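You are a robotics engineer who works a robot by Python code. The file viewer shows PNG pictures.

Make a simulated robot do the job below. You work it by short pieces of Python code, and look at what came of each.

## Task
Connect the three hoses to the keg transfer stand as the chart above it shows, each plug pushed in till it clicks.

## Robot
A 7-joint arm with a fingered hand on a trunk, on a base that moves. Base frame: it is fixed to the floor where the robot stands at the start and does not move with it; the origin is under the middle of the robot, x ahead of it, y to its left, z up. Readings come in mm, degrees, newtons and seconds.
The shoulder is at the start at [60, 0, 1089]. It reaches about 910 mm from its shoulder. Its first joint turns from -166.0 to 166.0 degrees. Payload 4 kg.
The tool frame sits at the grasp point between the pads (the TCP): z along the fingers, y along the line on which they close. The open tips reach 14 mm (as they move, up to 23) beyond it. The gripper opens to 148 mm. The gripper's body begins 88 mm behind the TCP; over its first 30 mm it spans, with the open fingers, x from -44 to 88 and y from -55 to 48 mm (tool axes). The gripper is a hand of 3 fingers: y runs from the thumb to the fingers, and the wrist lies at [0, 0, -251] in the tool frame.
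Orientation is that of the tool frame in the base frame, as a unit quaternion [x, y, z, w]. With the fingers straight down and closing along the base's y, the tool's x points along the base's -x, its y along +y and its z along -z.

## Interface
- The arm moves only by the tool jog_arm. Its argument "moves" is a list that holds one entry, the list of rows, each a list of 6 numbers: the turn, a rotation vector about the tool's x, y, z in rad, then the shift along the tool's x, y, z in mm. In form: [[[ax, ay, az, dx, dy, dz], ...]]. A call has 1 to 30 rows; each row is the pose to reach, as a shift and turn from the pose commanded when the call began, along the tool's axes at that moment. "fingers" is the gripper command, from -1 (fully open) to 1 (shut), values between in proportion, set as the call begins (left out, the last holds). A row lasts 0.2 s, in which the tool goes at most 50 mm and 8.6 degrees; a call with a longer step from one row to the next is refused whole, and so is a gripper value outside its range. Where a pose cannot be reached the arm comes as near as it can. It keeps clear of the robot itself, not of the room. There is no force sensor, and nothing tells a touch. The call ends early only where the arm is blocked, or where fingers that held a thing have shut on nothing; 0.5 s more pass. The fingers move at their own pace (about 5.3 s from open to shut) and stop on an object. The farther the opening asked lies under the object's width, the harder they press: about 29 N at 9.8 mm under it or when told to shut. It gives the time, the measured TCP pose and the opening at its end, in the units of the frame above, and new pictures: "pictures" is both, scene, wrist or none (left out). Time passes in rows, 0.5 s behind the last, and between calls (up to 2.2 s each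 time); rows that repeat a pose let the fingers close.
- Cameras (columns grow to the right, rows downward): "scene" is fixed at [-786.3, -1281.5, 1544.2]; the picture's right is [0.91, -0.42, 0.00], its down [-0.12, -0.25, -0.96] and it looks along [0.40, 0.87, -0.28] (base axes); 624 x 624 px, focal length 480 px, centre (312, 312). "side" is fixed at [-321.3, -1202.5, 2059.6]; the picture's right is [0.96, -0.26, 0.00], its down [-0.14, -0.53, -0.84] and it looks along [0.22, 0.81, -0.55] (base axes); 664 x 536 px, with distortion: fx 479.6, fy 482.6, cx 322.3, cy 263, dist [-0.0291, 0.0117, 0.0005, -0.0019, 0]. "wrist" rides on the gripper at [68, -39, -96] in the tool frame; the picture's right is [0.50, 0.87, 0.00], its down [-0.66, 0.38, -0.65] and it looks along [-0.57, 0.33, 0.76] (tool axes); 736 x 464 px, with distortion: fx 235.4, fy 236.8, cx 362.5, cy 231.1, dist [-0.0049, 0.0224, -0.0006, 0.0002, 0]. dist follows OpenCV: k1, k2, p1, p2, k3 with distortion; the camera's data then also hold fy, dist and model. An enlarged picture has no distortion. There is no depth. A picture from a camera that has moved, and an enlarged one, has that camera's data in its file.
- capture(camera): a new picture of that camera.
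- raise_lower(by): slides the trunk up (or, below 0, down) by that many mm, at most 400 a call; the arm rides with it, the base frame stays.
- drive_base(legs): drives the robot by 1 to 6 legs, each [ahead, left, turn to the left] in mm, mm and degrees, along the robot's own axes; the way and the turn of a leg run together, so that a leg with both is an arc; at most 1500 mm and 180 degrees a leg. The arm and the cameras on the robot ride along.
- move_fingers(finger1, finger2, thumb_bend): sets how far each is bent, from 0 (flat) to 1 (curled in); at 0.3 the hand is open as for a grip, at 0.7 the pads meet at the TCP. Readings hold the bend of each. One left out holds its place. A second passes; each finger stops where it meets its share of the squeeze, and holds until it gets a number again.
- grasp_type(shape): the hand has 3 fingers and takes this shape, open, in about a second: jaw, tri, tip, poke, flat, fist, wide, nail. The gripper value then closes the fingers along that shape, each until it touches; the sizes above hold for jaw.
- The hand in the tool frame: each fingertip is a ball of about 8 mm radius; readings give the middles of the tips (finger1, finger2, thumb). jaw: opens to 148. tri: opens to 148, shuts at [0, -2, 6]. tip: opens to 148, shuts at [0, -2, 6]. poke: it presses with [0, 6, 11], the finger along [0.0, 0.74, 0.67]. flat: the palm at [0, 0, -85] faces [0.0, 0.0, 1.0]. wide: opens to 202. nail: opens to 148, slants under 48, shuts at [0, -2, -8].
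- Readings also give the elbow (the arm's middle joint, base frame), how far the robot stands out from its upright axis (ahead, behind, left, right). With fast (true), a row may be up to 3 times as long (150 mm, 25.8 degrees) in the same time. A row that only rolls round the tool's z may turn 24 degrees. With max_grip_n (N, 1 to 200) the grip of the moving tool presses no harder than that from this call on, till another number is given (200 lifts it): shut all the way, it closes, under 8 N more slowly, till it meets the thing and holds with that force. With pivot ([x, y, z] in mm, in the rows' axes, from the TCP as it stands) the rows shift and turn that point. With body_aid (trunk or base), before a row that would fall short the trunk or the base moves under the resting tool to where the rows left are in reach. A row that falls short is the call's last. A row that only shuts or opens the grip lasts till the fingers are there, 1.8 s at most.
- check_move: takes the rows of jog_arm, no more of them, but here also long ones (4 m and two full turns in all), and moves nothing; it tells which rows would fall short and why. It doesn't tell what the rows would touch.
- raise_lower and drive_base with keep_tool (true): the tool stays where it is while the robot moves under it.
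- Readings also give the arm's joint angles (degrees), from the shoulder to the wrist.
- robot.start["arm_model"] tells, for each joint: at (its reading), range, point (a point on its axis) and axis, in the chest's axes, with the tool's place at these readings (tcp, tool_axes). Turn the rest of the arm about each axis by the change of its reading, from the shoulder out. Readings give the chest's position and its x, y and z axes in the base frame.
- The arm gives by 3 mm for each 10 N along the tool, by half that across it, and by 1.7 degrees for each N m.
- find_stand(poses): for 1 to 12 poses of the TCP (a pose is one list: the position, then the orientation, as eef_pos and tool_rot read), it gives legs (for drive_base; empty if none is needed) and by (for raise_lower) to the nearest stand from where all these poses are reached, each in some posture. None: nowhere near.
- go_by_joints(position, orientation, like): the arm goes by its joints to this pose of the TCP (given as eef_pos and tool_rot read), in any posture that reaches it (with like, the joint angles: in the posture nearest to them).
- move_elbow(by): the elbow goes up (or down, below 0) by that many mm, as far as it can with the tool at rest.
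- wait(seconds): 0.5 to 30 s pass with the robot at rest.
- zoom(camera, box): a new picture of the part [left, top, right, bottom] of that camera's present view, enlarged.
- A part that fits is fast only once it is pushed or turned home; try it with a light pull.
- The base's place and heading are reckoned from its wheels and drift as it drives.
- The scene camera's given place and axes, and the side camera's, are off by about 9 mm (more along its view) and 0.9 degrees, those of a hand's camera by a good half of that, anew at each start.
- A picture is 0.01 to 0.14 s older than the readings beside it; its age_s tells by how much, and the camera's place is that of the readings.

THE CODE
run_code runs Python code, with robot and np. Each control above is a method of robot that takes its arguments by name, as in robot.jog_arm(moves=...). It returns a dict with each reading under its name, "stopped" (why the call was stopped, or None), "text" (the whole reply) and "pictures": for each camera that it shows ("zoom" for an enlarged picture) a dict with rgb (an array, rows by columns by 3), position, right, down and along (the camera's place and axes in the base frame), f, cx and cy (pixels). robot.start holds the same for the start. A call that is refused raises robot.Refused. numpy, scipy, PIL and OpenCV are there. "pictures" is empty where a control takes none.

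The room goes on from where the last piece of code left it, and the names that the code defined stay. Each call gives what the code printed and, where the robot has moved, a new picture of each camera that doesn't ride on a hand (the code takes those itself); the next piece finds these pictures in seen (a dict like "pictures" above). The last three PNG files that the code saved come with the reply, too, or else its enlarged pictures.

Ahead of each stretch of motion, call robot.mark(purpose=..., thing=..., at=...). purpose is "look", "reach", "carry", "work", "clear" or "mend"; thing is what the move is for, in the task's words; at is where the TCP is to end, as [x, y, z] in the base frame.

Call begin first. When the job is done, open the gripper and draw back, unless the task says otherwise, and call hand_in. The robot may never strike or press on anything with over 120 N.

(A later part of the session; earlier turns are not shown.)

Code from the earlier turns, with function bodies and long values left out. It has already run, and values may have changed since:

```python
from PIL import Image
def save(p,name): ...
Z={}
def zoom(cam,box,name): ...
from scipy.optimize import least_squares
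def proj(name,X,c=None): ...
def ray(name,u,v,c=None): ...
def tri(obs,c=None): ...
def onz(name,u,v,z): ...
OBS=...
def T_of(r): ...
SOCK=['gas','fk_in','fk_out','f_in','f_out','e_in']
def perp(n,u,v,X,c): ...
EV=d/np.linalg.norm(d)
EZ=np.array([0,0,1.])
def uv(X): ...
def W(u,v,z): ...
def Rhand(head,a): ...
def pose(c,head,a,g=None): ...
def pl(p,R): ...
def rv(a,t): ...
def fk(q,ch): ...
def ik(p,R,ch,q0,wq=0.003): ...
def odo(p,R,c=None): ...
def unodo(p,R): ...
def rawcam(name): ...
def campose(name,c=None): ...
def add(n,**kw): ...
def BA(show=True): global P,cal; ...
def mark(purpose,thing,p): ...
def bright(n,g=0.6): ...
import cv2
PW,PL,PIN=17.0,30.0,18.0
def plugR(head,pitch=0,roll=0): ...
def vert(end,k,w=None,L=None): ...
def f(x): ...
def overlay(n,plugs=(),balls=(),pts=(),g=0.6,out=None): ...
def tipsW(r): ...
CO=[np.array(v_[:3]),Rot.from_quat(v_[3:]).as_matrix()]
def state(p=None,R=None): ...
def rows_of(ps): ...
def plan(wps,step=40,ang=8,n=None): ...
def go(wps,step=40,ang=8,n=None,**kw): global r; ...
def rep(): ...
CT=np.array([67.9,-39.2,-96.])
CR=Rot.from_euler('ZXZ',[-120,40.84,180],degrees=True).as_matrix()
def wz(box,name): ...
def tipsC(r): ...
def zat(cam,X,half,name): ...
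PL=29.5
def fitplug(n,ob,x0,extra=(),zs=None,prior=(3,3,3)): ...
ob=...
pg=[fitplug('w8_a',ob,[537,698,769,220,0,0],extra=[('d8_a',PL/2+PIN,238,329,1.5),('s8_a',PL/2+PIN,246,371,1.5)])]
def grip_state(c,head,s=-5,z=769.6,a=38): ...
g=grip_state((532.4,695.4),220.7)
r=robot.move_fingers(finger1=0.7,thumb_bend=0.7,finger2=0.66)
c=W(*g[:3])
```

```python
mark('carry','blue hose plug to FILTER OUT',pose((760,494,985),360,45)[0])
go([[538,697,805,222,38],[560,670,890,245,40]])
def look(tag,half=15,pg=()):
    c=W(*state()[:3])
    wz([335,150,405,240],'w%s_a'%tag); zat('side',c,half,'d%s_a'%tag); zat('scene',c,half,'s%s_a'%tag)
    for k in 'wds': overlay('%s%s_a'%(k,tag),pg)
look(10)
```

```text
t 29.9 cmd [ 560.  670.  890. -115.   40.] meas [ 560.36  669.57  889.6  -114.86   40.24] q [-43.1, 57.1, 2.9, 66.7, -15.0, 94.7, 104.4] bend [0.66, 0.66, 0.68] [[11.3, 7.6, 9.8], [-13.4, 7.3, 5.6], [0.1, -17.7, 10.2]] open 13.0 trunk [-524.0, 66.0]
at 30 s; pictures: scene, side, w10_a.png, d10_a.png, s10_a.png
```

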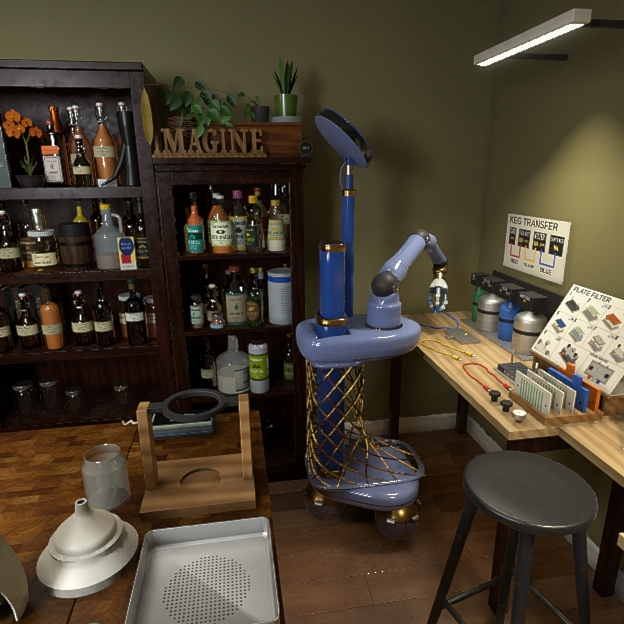

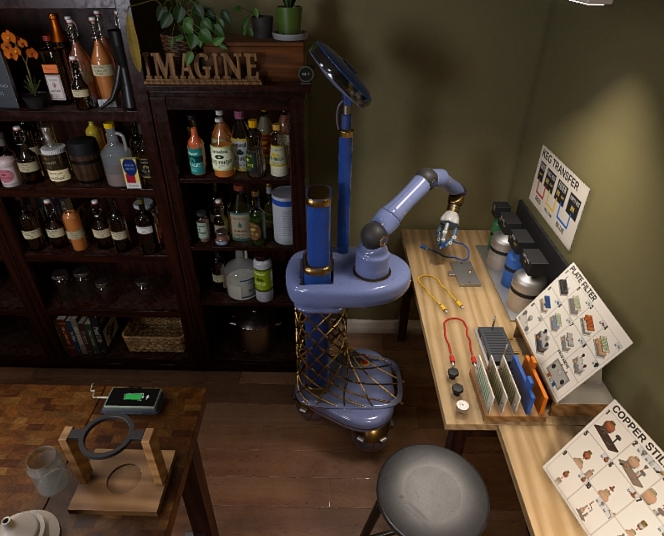

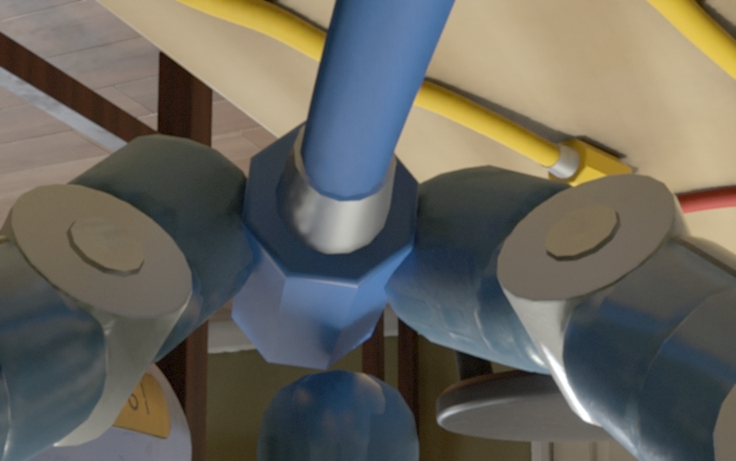

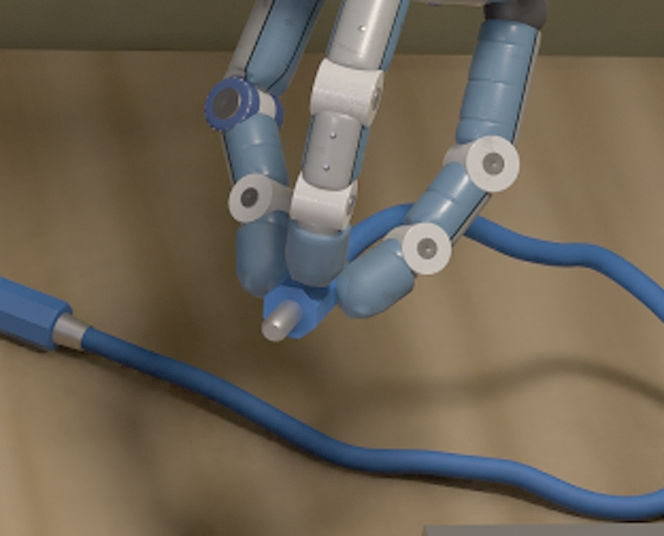

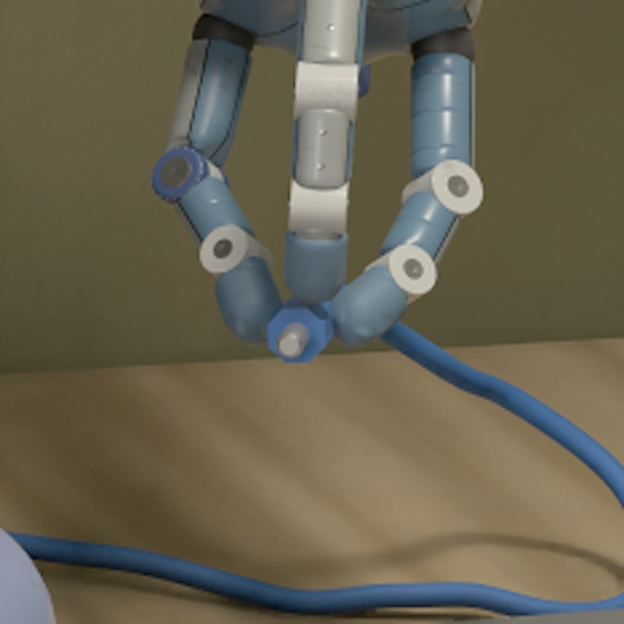

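```python
r=robot.move_fingers(finger2=0.685); rep()
go([[590,610,1010,285,42],[665,515,1025,345,44],[750,496,989,367,45]])
look(11,22); zoom('side',[400,195,530,300],'d11_b'); bright('d11_b'); overlay('w11_a'); overlay('s11_a')
```

```text
t 30.9 cmd [ 560.  670.  890. -115.   40.] meas [ 560.34  669.25  889.6  -115.02   40.26] q [-43.1, 57.1, 2.8, 66.7, -15.0, 94.8, 104.4] bend [0.66, 0.68, 0.68] [[11.3, 7.6, 9.8], [-10.9, 5.6, 6.4], [0.1, -17.7, 10.2]] open 13.0 trunk [-524.0, 66.0]
t 34.9 cmd [750. 496. 989.   7.  45.] meas [749.18 496.05 989.05   6.79  45.12] q [-5.3, 18.3, 7.4, 121.1, -128.1, 7.1, 70.5] bend [0.66, 0.68, 0.68] [[11.3, 7.6, 9.8], [-10.9, 5.6, 6.4], [0.1, -17.7, 10.2]] open 13.0 trunk [-524.0, 66.0]
at 35 s; pictures: scene, side, d11_b.png, w11_a.png, s11_a.png
```

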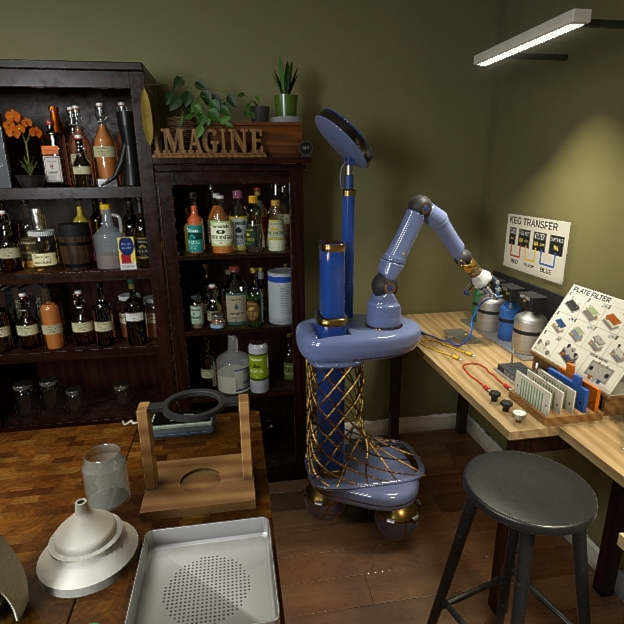

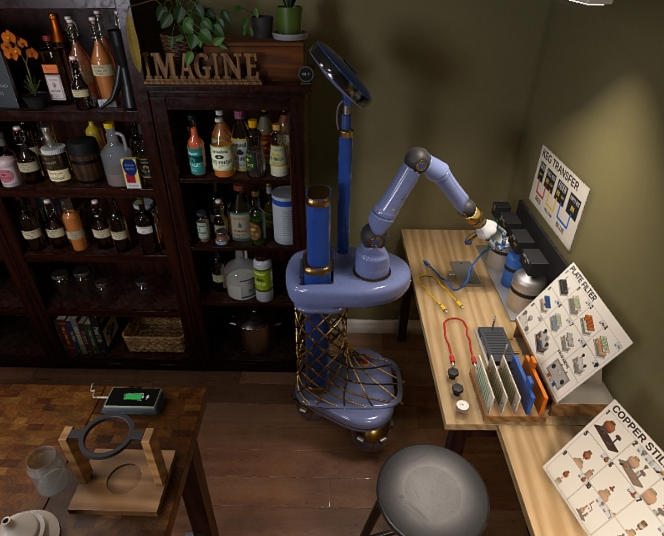

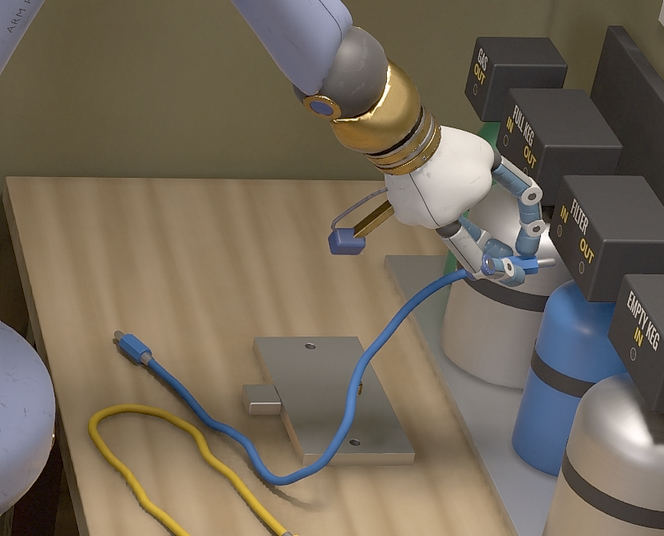

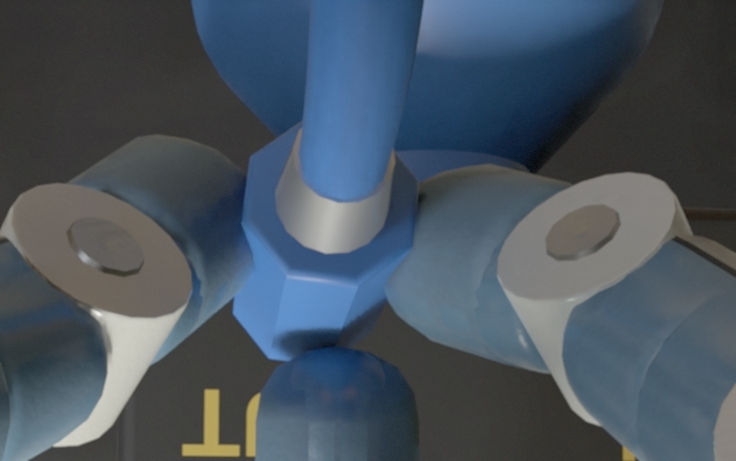

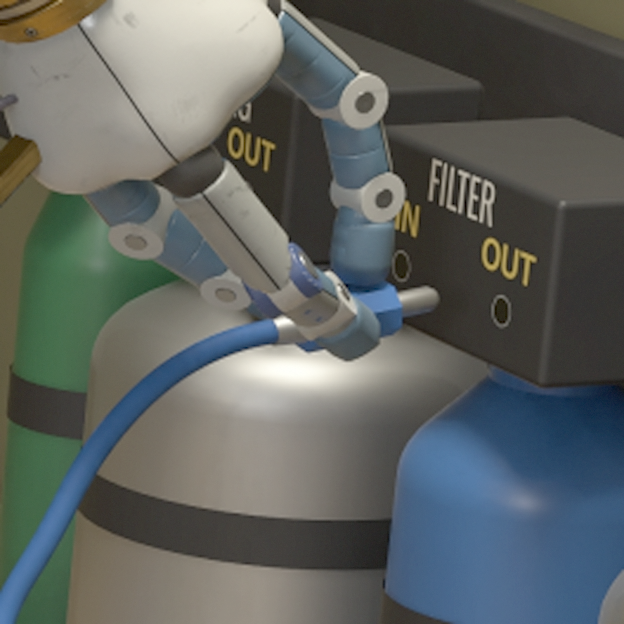

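```python
def look2(tag,X,half=9):
    zat('side',X,half,'d%s_c'%tag); zat('scene',X,half,'s%s_c'%tag); wz([130,100,600,330],'w%s_c'%tag)
    for k in 'wds': overlay('%s%s_c'%(k,tag),pts=[P[q] for q in SOCK])
look2(11,W(790,494,987))
for n in ['w11_c','d11_c','s11_c']: print(n,{k:proj(n,P[k]).round(1).tolist() for k in SOCK})
```

```text
w11_c {'gas': [881.6, 237.3], 'fk_in': [737.2, 234.2], 'fk_out': [640.1, 231.9], 'f_in': [463.9, 228.2], 'f_out': [346.5, 225.7], 'e_in': [54.7, 219.2]}
d11_c {'gas': [78.6, -259.1], 'fk_in': [169.1, -107.4], 'fk_out': [226.9, -8.2], 'f_in': [329.9, 163.4], 'f_out': [395.4, 273.4], 'e_in': [548.2, 531.6]}
s11_c {'gas': [-144.4, 66.2], 'fk_in': [9.8, 135.4], 'fk_out': [109.8, 180.8], 'f_in': [286.1, 259.4], 'f_out': [399.0, 310.1], 'e_in': [664.9, 429.7]}
at 35 s; pictures: w11_c.png, d11_c.png, s11_c.png
```

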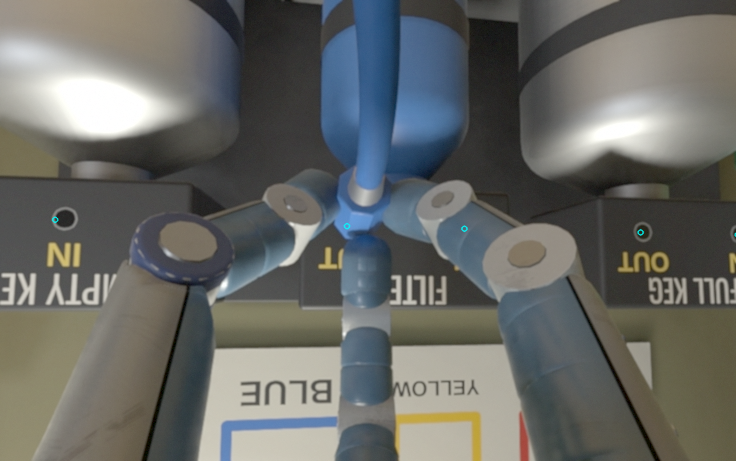

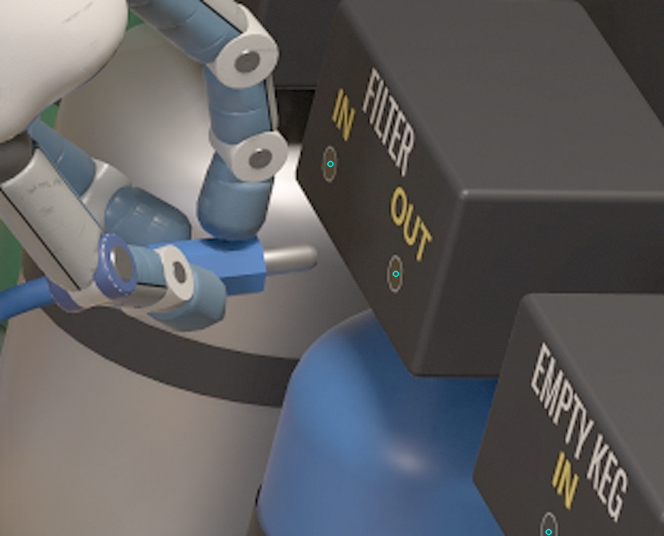

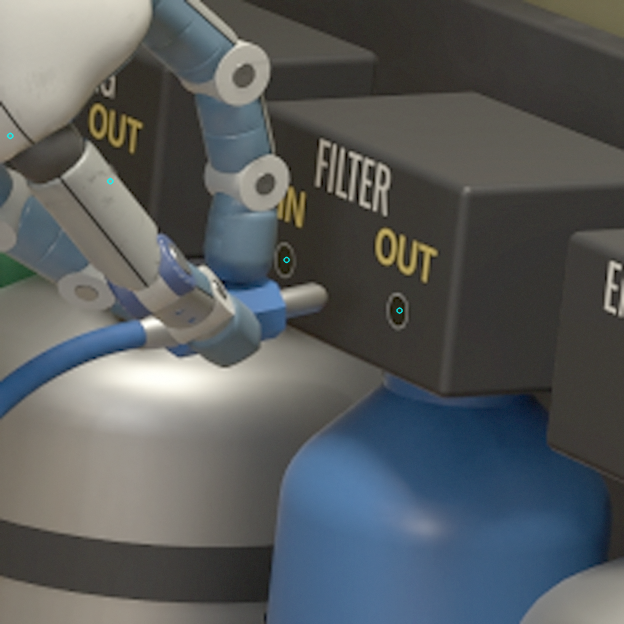

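```python
def wpix(X):
    Z['wx']={'position':CO[0]+CO[1]@CT,'R':CO[1]@CR,'f':1,'cx':0,'cy':0}; x=proj('wx',X); r2=x@x
    return x*(1-0.0049*r2+0.0224*r2*r2)*[235.4,236.8]+[362.5,231.1]
def ring(n,X,rad=5.2,span=6):
    g=cv2.GaussianBlur(Z[n]['rgb'].min(2).astype('float32'),(0,0),1.0); t=np.linspace(0,2*np.pi,48,endpoint=False)
    C=np.outer(np.cos(t),EV)+np.outer(np.sin(t),EZ)
    from scipy.ndimage import map_coordinates as mc
    def sc(dv,dz):
        Y=X+dv*EV+dz*EZ; val=lambda rr:mc(g,proj(n,Y+rr*C)[:,::-1].T,order=1,mode='nearest')
        return np.clip(val(rad)-0.5*(val(rad+1.3)+val(rad-1.3)),-40,40).mean()
    b=max((sc(a,c),a,c) for a in np.arange(-span,span+.1,.4) for c in np.arange(-4,4.1,.4))
    b=max((sc(a,c),a,c) for a in b[1]+np.arange(-.5,.51,.1) for c in b[2]+np.arange(-.5,.51,.1))
    return proj(n,X+b[1]*EV+b[2]*EZ),np.array(b)
def seesock(tag,keys):
    out={};tiles=[]
    for k in keys:
        c=wpix(P[k]); 
        if not(20<c[0]<716 and 20<c[1]<444): continue
        x0=int(np.clip(c[0]-60,0,616)); y0=int(np.clip(c[1]-38,0,388)); n='w%s_%s'%(tag,k); wz([x0,y0,x0+120,y0+76],n); import os; os.remove(n+'.png')
        q,b=ring(n,P[k]); print(k,'score,dv,dz',b); out[k]=(n,*q)
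        im=(255*(Z[n]['rgb']/255.)**.6).astype('uint8').copy(); cv2.drawMarker(im,(int(round(q[0])),int(round(q[1]))),(0,255,0),0,10)
        tiles.append(cv2.getRectSubPix(im,(160,160),(float(q[0]),float(q[1]))))
    Image.fromarray(np.hstack(tiles)).save('socks.png'); return out
o11=seesock(11,['e_in','fk_out','fk_in','gas'])
for n in ['d11_c','s11_c']: print(ring(n,P['f_out']),ring(n,P['f_in']))
wz([345,168,385,228],'w11_d'); bright('w11_d',0.8)
```

```text
e_in score,dv,dz [27.11  4.   -0.5 ]
fk_out score,dv,dz [29.86  1.7  -0.1 ]
fk_in score,dv,dz [37.11  1.3  -0.2 ]
gas score,dv,dz [34.15  3.3  -0.1 ]
(array([394.66, 273.55]), array([14.25,  0.4 , -0.3 ])) (array([329.25, 163.59]), array([ 8.59,  0.4 , -0.3 ]))
(array([396.93, 310.92]), array([20.12,  1.  , -0.5 ])) (array([284.31, 260.01]), array([13.11,  0.9 , -0.4 ]))
at 35 s; pictures: socks.png, w11_d.png
```

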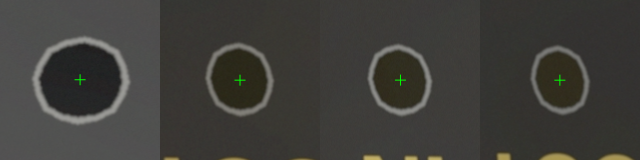

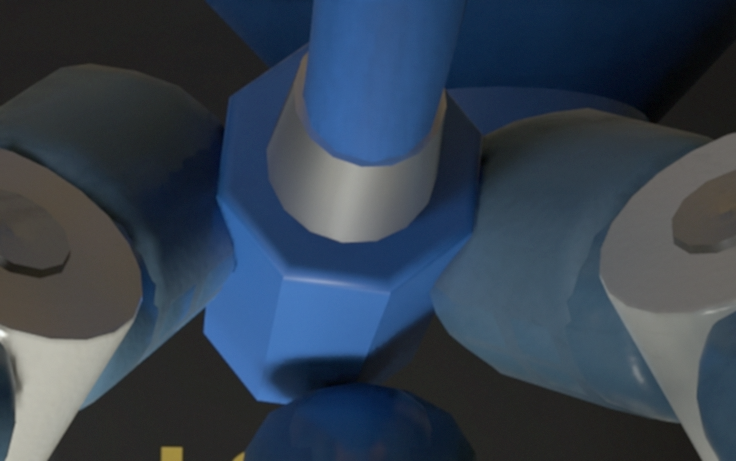

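```python
for k,o in o11.items(): OBS[k]+= [o,o]
for n in ['s_sock','d_sock']:
    for k in SOCK:
        q,b=ring(n,P[k]); OBS[k]=[o for o in OBS[k] if o[0]!=n]+[(n,*q)]
OBS['bN_c']=[o for o in OBS['bN_c']]
BA(False)
for k in SOCK: print(k,uv(P[k]),[(n,(proj(n,P[k])-[u,v]).round(1).tolist()) for n,u,v in OBS[k]])
print(state())
ob=[(-1,2,284,278),(-1,1,389,290),(-1,3,217,199),(-1,0,472,226),(-1,4,229,97),(-1,-1,482,131),(1,2,259,402),(1,3,204,336)]
pg=[fitplug('w11_d',ob,[758,495,987,360,0,5],extra=[('d11_c',PL/2+PIN,317,257,1.),('s11_c',PL/2+PIN,323,295.5,1.),('d11_c',PL/2,258,263,2)])]
for n in ['w11_d','d11_c','s11_c']: overlay(n,pg,pts=[P['f_out']])
```

```text
cost 28.514095026582297 248 {'s': array([ 4.55,  4.18,  9.51, -0.29,  0.41,  0.69]), 'd': array([ 2.53,  3.26, -1.61, -0.73, -0.09, -0.26]), 'w': array([-1.78,  0.6 ,  3.57, -0.2 ,  0.29, -0.29]), 'o': array([0.8 , 3.74, 0.63])}
gas [814.81 818.1  984.67] [('w_sock', [0.9, -0.7]), ('w1_sock', [1.3, 0.2]), ('w11_gas', [-1.8, 0.7]), ('w11_gas', [-1.8, 0.7]), ('s_sock', [-0.7, 0.2]), ('d_sock', [-0.8, -0.2])]
fk_in [815.29 717.57 984.67] [('w_sock', [-0.6, -1.4]), ('w1_sock', [0.3, 0.5]), ('w11_fk_in', [0.3, 0.6]), ('w11_fk_in', [0.3, 0.6]), ('s_sock', [0.2, 0.2]), ('d_sock', [-0.1, -0.1])]
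fk_out [815.16 656.77 984.7 ] [('w_sock', [0.2, -0.4]), ('w1_sock', [0.6, 0.6]), ('w11_fk_out', [-0.0, -0.3]), ('w11_fk_out', [-0.0, -0.3]), ('s_sock', [0.5, 0.4]), ('d_sock', [-0.1, 0.3])]
f_in [815.6  556.82 984.7 ] [('w_sock', [0.5, -0.8]), ('w1_sock', [0.4, 0.3]), ('s_sock', [0.7, 0.3]), ('d_sock', [0.0, 0.1])]
f_out [815.6  496.79 984.7 ] [('w_sock', [0.0, -0.8]), ('w1_sock', [0.7, 0.1]), ('s_sock', [0.7, 0.2]), ('d_sock', [0.0, 0.1])]
e_in [816.39 367.64 984.62] [('w1_sock', [1.6, 2.2]), ('w11_e_in', [-1.5, -0.5]), ('w11_e_in', [-1.5, -0.5]), ('s_sock', [0.7, -0.3]), ('d_sock', [0.4, -0.8])]
[749.55 496.76 989.     6.98  45.  ]
plug [759.84 495.37 986.39 361.38   8.04   5.69] tip [792.26 496.15 990.97] rms 1.13
at 35 s; pictures: w11_d.png, d11_c.png, s11_c.png
```

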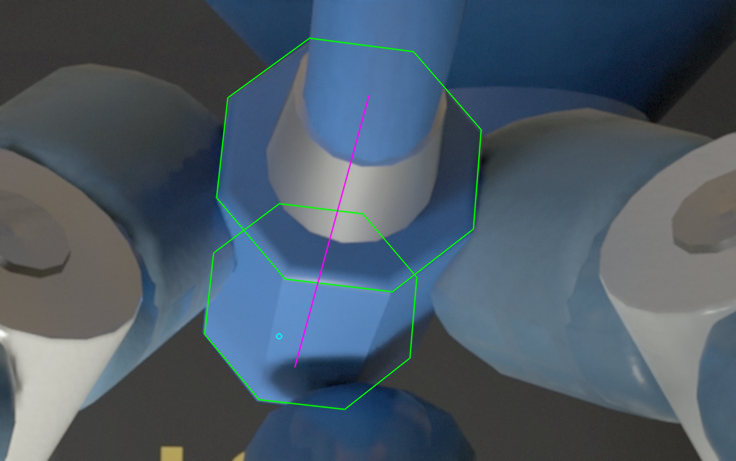

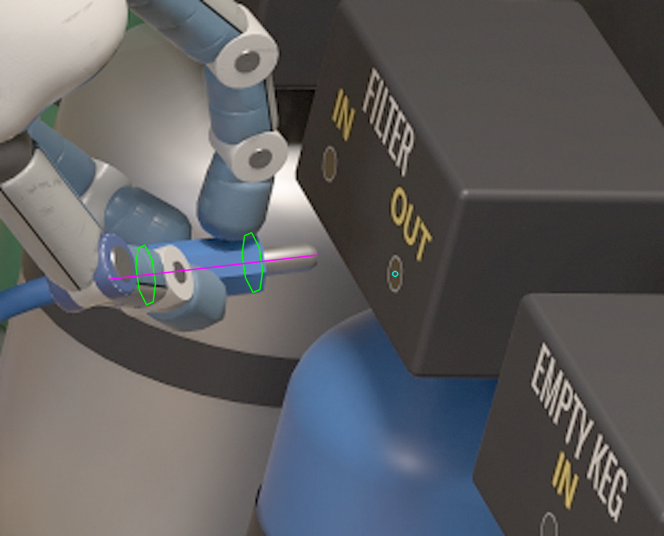

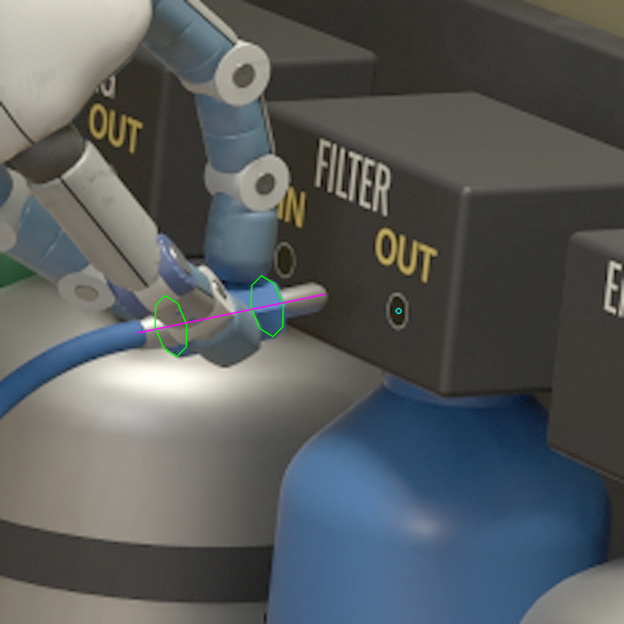

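```python
SV=dict(gas=817.4,fk_in=717.3,fk_out=657.2,f_in=557.2,f_out=497.2,e_in=367.3); SU=815.6; SZ=984.7
r=robot.move_fingers(finger2=0.71); rep()
def look3(tag,X):
    wz([345,168,385,228],'w%s_d'%tag); zat('side',X,9,'d%s_c'%tag); zat('scene',X,9,'s%s_c'%tag)
    bright('w%s_d'%tag,.7); bright('d%s_c'%tag); bright('s%s_c'%tag)
look3(12,W(790,494,987))
```

```text
t 36.3 cmd [749.55 496.76 989.     6.98  45.  ] meas [748.99 497.   989.25   6.64  45.14] q [-5.2, 18.3, 7.6, 121.1, -128.1, 7.2, 70.6] bend [0.65, 0.73, 0.68] [[13.0, 6.0, 10.3], [-0.7, 0.6, 3.8], [-0.6, -19.4, 9.9]] open 13.0 trunk [-524.0, 66.0]
at 37 s; pictures: scene, side, w12_d.png, d12_c.png, s12_c.png
```

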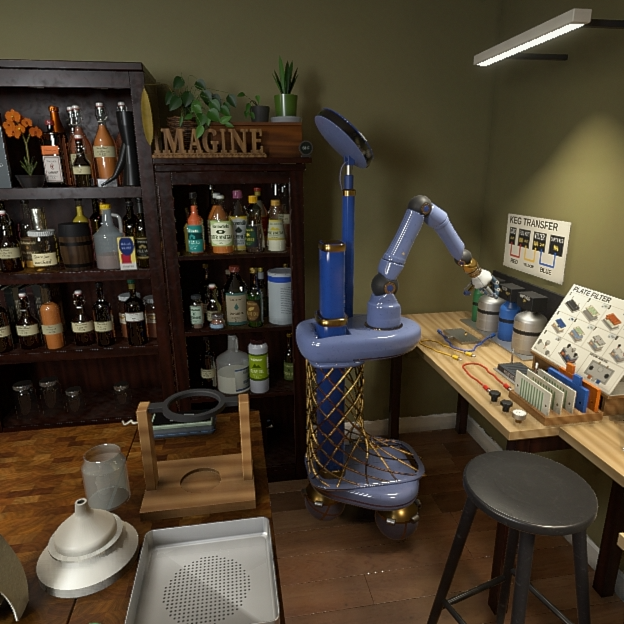

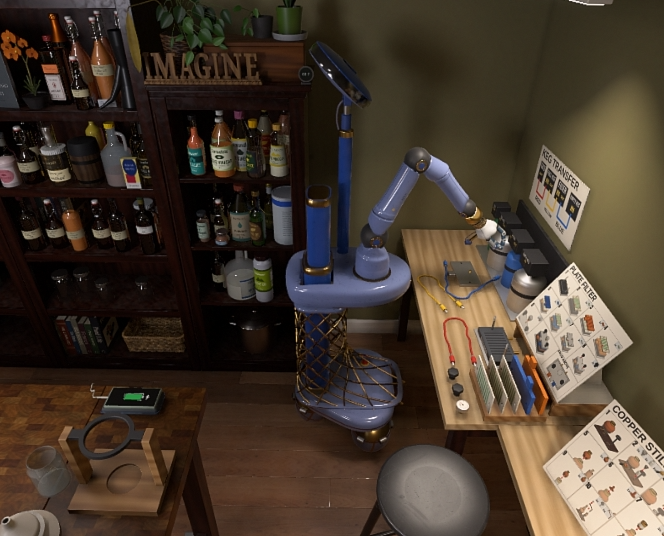

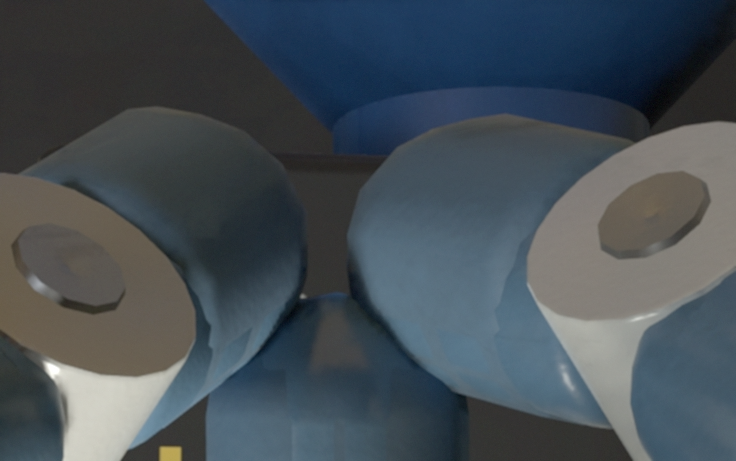

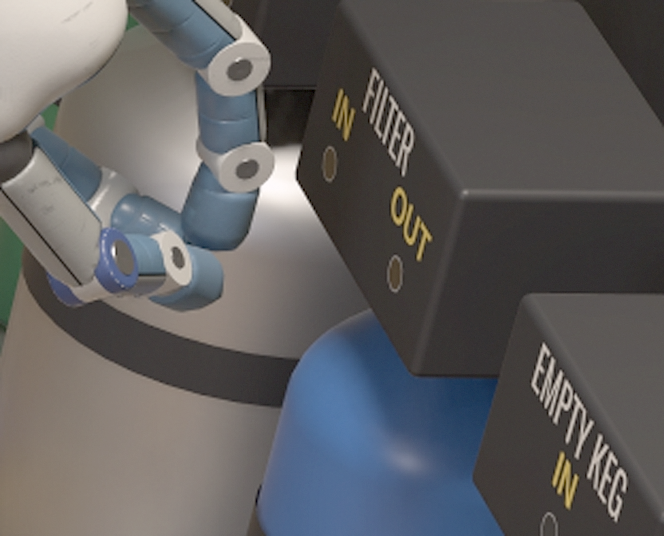

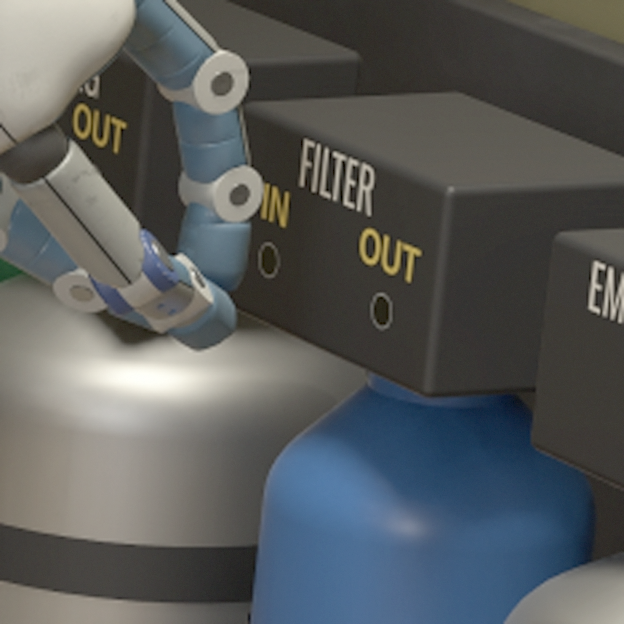

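```python
zoom('side',[410,235,520,325],'d13_a'); bright('d13_a'); zoom('scene',[415,295,515,375],'s13_a'); bright('s13_a')
w=robot.capture(camera='wrist'); save(w['pictures']['wrist'],'c.png')
```

```text
at 37 s; pictures: d13_a.png, s13_a.png, c.png
```

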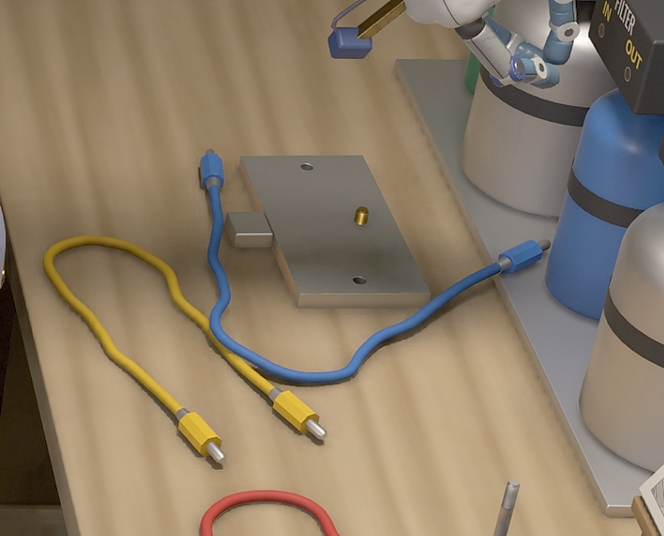

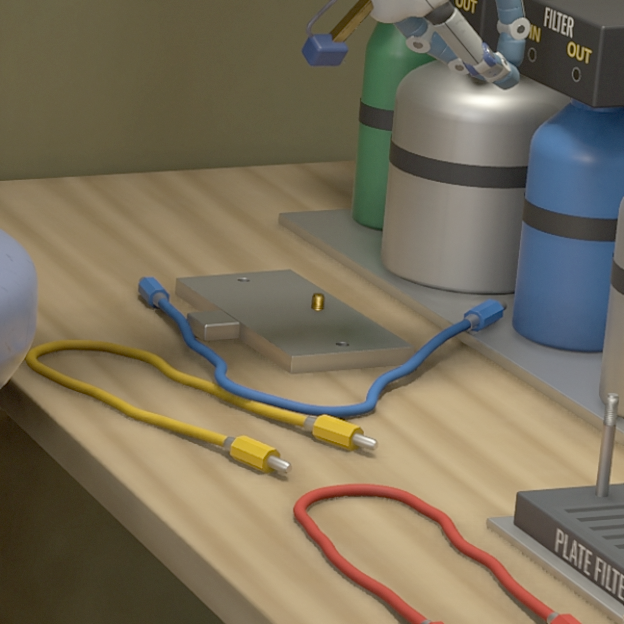

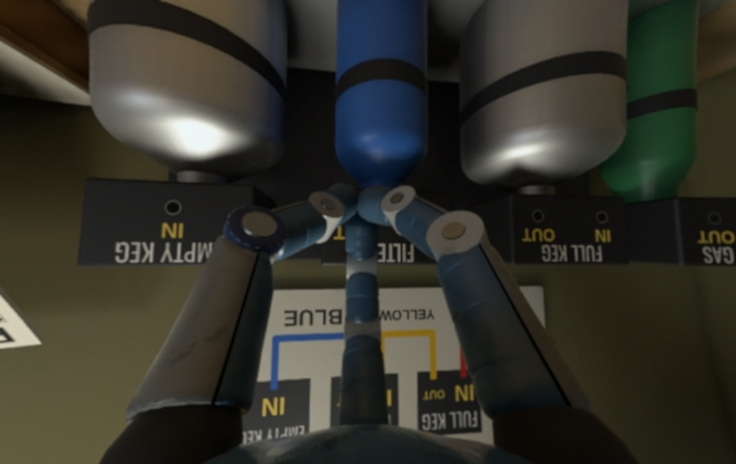

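```python
print('N',uv(tri([('d13_a',521,256),('s13_a',485,316)])),'tip',uv(onz('d13_a',550,243,780)),'collar',uv(tri([('d13_a',497,267),('s13_a',468,323)])))
print('F',uv(tri([('d13_a',211,170),('s13_a',152,292)])))
print('yB',uv(onz('d13_a',297,410,769.4)),'yA',uv(onz('d13_a',200,433,769.4)),'h1',uv(onz('d13_a',360,280,775)),uv(P['h1']))
wz([300,0,460,200],'w13_a'); bright('w13_a')
zat('side',W(805,550,780),12,'d13_b'); bright('d13_b'); zat('scene',W(805,550,780),12,'s13_b'); bright('s13_b')
# bottle axis and radius from its outline
rays=[ray('w11_c',322,110),ray('w11_c',468,110),ray('s_sock',249,480),ray('d_sock',253,470),ray('s_sock',405,330)]
def f(x): return [abs(np.cross(uv(d)[:2]/np.linalg.norm(d[:2]),x[:2]-uv(o)[:2]))-x[2] for o,d in rays]
s=least_squares(f,[873,527,47]); print(s.x,s.fun)
```

```text
N [801.69 562.54 777.79] tip [827.6  577.84 780.  ] collar [778.02 545.07 779.6 ]
F [589.6  692.   767.62]
yB [590.75 378.7  769.4 ] yA [515.81 350.71 769.4 ] h1 [671.09 532.15 775.  ] [670.57 532.72 774.69]
[855.12 526.88  43.89] [ 0.3   0.53 -1.02  0.47 -0.28]
at 37 s; pictures: w13_a.png, d13_b.png, s13_b.png
```

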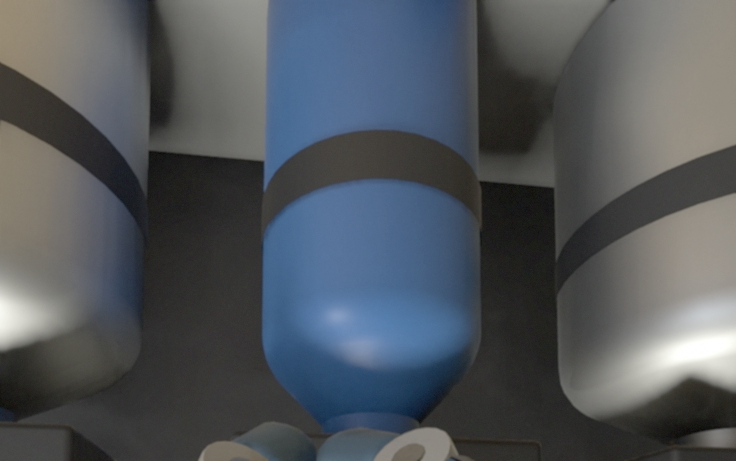

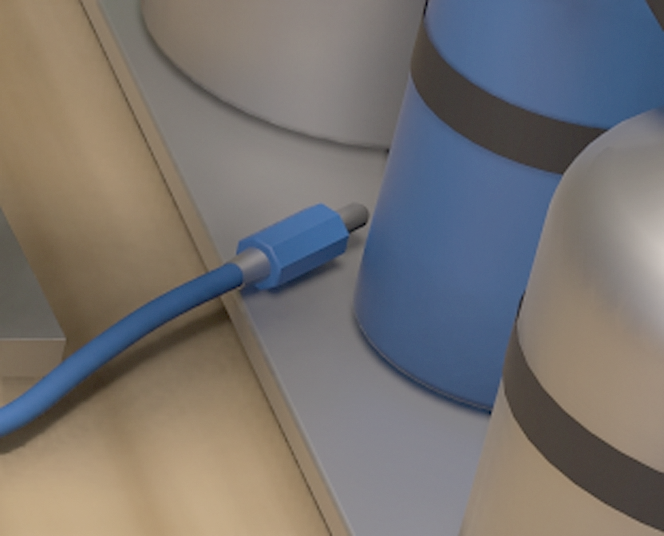

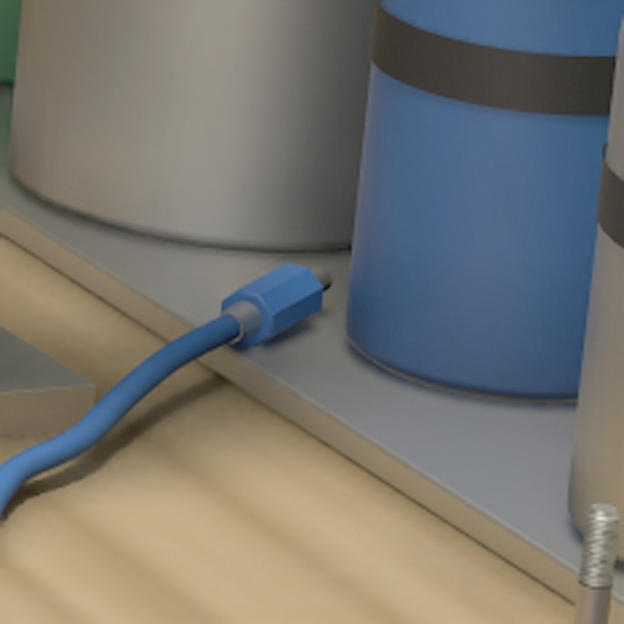

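```python
g=grip_state((801,560),395,s=-8,z=780); mark('mend','blue hose plug',pose(g[:3],g[3],g[4])[0])
r=robot.move_fingers(finger1=0.622,thumb_bend=0.622,finger2=0.635)
go([[735,515,905,382,41],[760,532,822,394,38]])
def wzat(X,name,hw=40):
    c=wpix(X); wz([int(c[0]-hw),int(max(0,c[1]-hw*.63)),int(c[0]+hw),int(c[1]+hw*.63)],name); bright(name)
wzat(W(801,560,779),'w14_a',60); wz([230,20,500,260],'w14_b'); bright('w14_b')
```

```text
t 39.9 cmd [760. 532. 822.  34.  38.] meas [760.95 529.81 821.34  34.    38.  ] q [23.9, 52.3, 38.3, 110.4, -141.5, 9.6, 39.6] bend [0.62, 0.63, 0.62] [[20.5, 12.4, 4.7], [-17.5, 9.7, 6.3], [-0.3, -21.8, 6.5]] open 24.4 trunk [-524.0, 66.0]
at 40 s; pictures: scene, side, w14_a.png, w14_b.png
```

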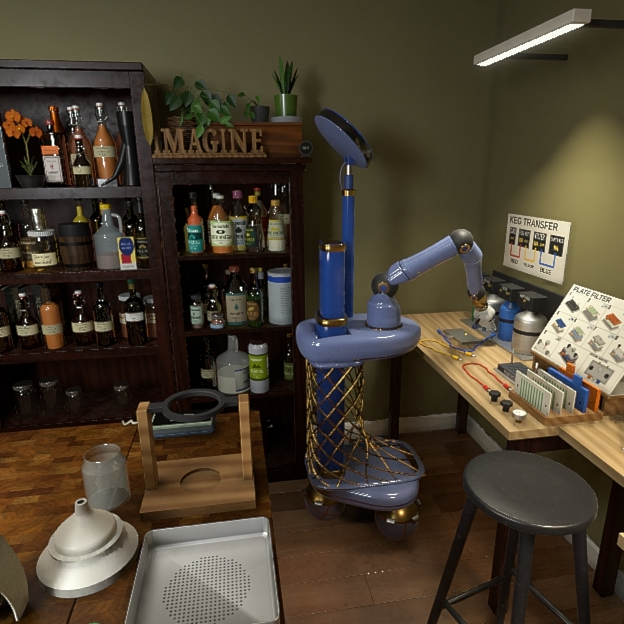

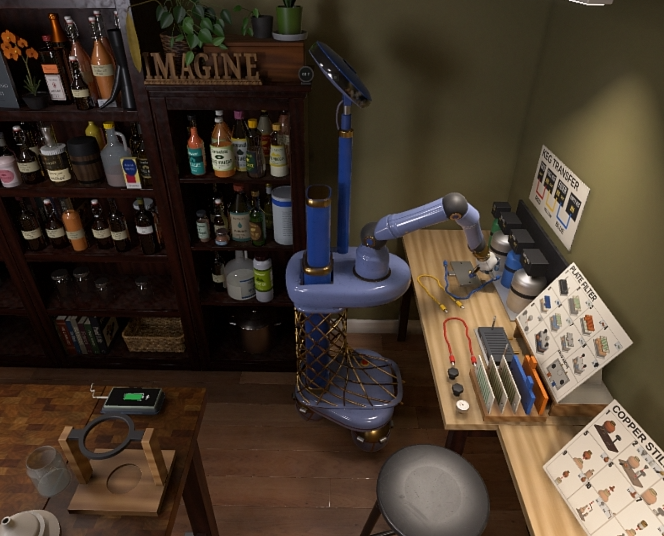

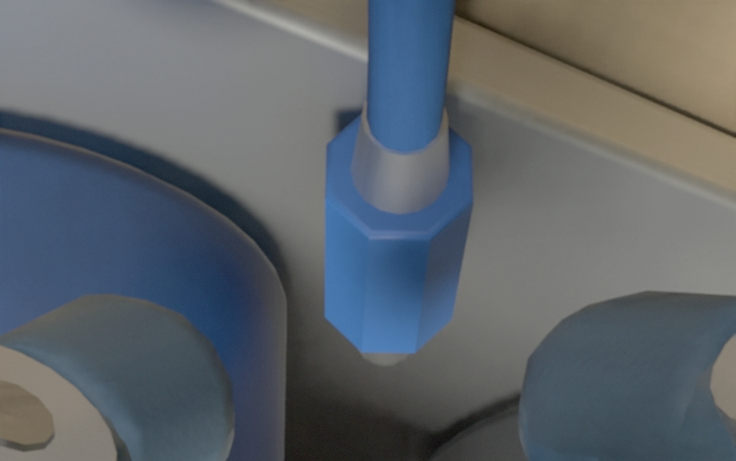

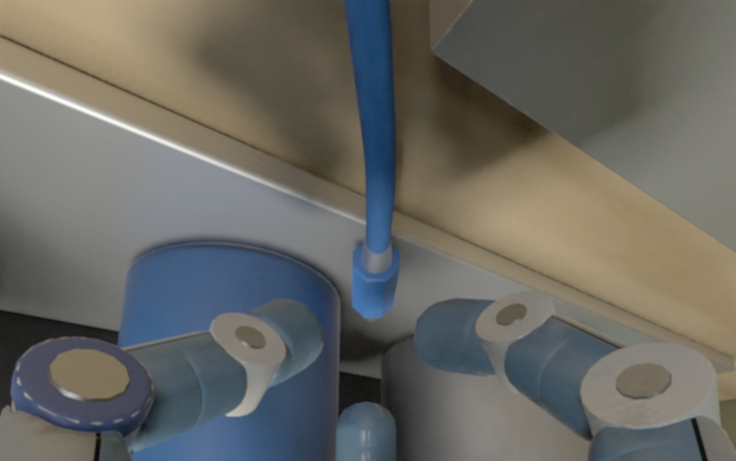

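```python
print('cam read - cmd',uv(Z['w14_a']['read'][0]-Z['w14_a']['position']))
ob=[(-1,2,369,235),(-1,1,431,237),(-1,3,325,198),(-1,0,473,203),(-1,4,327,145),(-1,-1,471,148),(1,2,362,352),(1,1,415,353),(1,3,324,316),(1,0,452,319)]
pg=[fitplug('w14_a',ob,[801,560,779,392,0,0],extra=[('d13_b',PL/2+PIN,364,212,2),('d13_b',0,293,247,1.5),('s13_b',0,272,304,1.5)])]
c,R=pg[0]; zb=c[2]-8.1
for q in [(0,125),(100,148),(200,195),(260,245),(280,280)]:
    X=onz('w14_a',*q,zb+1); print(uv(X),(X-c)@R, np.linalg.norm(uv(X)[:2]-[855.1,527.2]))
```

```text
cam read - cmd [ 0.89 -1.11 -1.14]
plug [800.6  563.12 779.15 392.99   3.22   0.28] tip [828.03 580.93 780.99] rms 1.35
[814.87 517.91 772.05] [-13.03 -45.72  -6.16] 41.289500436847916
[813.06 529.48 772.05] [ -8.25 -35.03  -6.48] 42.10069630413498
[816.5  544.63 772.05] [  2.86 -24.2   -7.16] 42.355222309826296
[824.27 557.95 772.05] [ 16.61 -17.27  -7.96] 43.54033199558177
[832.25 565.95 772.05] [ 27.65 -14.9   -8.6 ] 44.98774318743607
at 40 s; pictures: none, as the robot has not moved
```

```python
g=grip_state((801.0,562.4),393,s=-8.5,z=779.0)
go([[g[0]-9,g[1]-5,795,393,38],g],step=15)
c=W(*g[:3]); wz([335,150,405,240],'w15_a'); overlay('w15_a',pg,tipsC(r)); zat('side',c,12,'d15_a'); overlay('d15_a',pg,tipsC(r))
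```

```text
t 41.4 cmd [793.87 557.77 779.    33.    38.  ] meas [793.82 556.89 780.73  33.07  38.03] q [16.5, 60.1, 34.6, 100.3, -139.1, 10.3, 38.2] bend [0.62, 0.63, 0.62] [[20.5, 12.4, 4.7], [-17.5, 9.7, 6.3], [-0.1, -20.4, 4.9]] open 23.2 trunk [-524.0, 66.0]
at 41 s; pictures: scene, side, w15_a.png, d15_a.png
```

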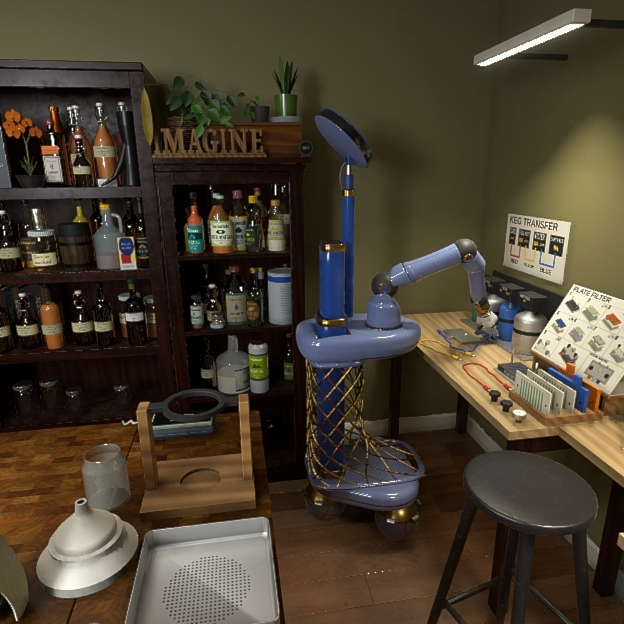

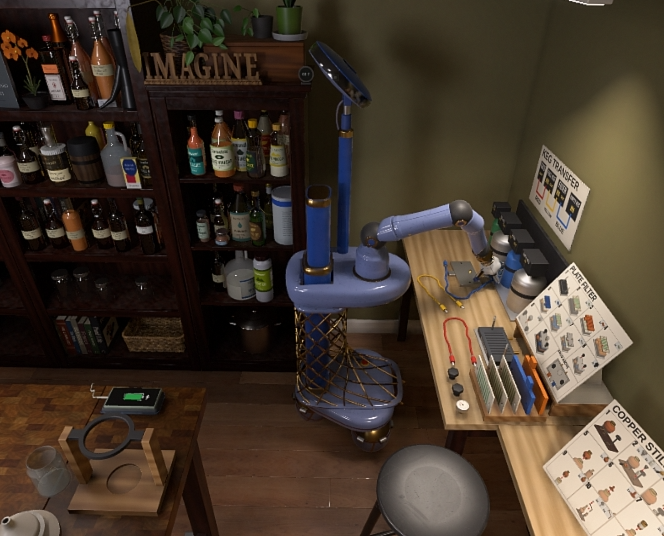

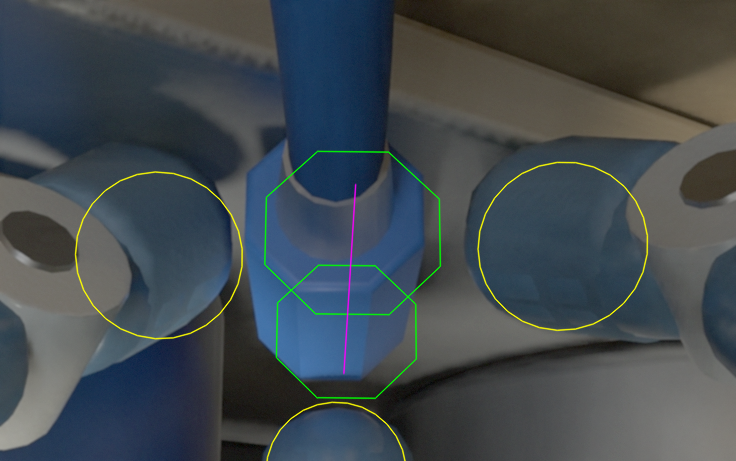

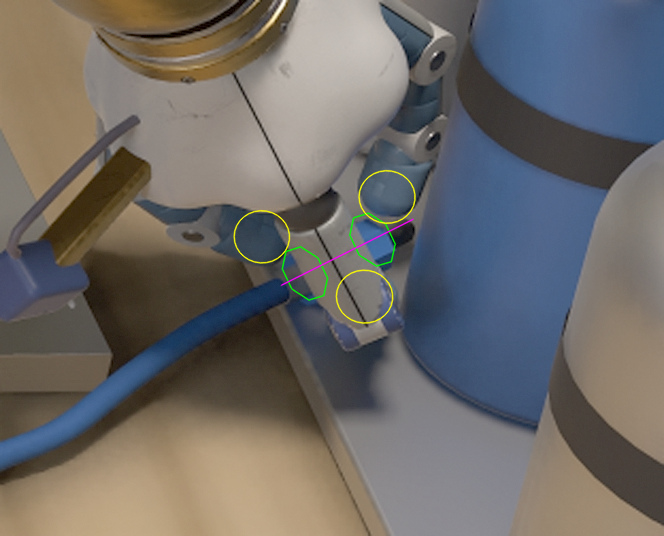

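```python
g=grip_state((801.3,561.9),393,s=-8.5,z=778.8,a=33)
go([g],n=2)
r=robot.move_fingers(finger1=0.7,thumb_bend=0.7,finger2=0.668); rep()
wz([335,150,405,240],'w16_a'); overlay('w16_a',pg,tipsC(r))
```

```text
t 42.3 cmd [794.17 557.27 778.8   33.    33.  ] meas [792.93 558.   781.88  33.12  33.24] q [3.4, 55.1, 18.6, 96.5, -129.4, -0.6, 40.0] bend [0.62, 0.63, 0.62] [[19.7, 9.7, 5.4], [-17.5, 9.7, 6.3], [0.3, -23.2, 6.9]] open 23.7 trunk [-524.0, 66.0]
t 43.4 cmd [794.17 557.27 778.8   33.    33.  ] meas [794.33 555.35 782.5   32.8   33.03] q [3.3, 54.8, 18.4, 96.7, -129.4, -0.4, 40.0] bend [0.64, 0.66, 0.69] [[12.0, 9.0, 9.7], [-13.0, 8.3, 5.9], [-0.2, -15.2, 8.7]] open 12.6 trunk [-524.0, 66.0]
at 44 s; pictures: scene, side, w16_a.png
```

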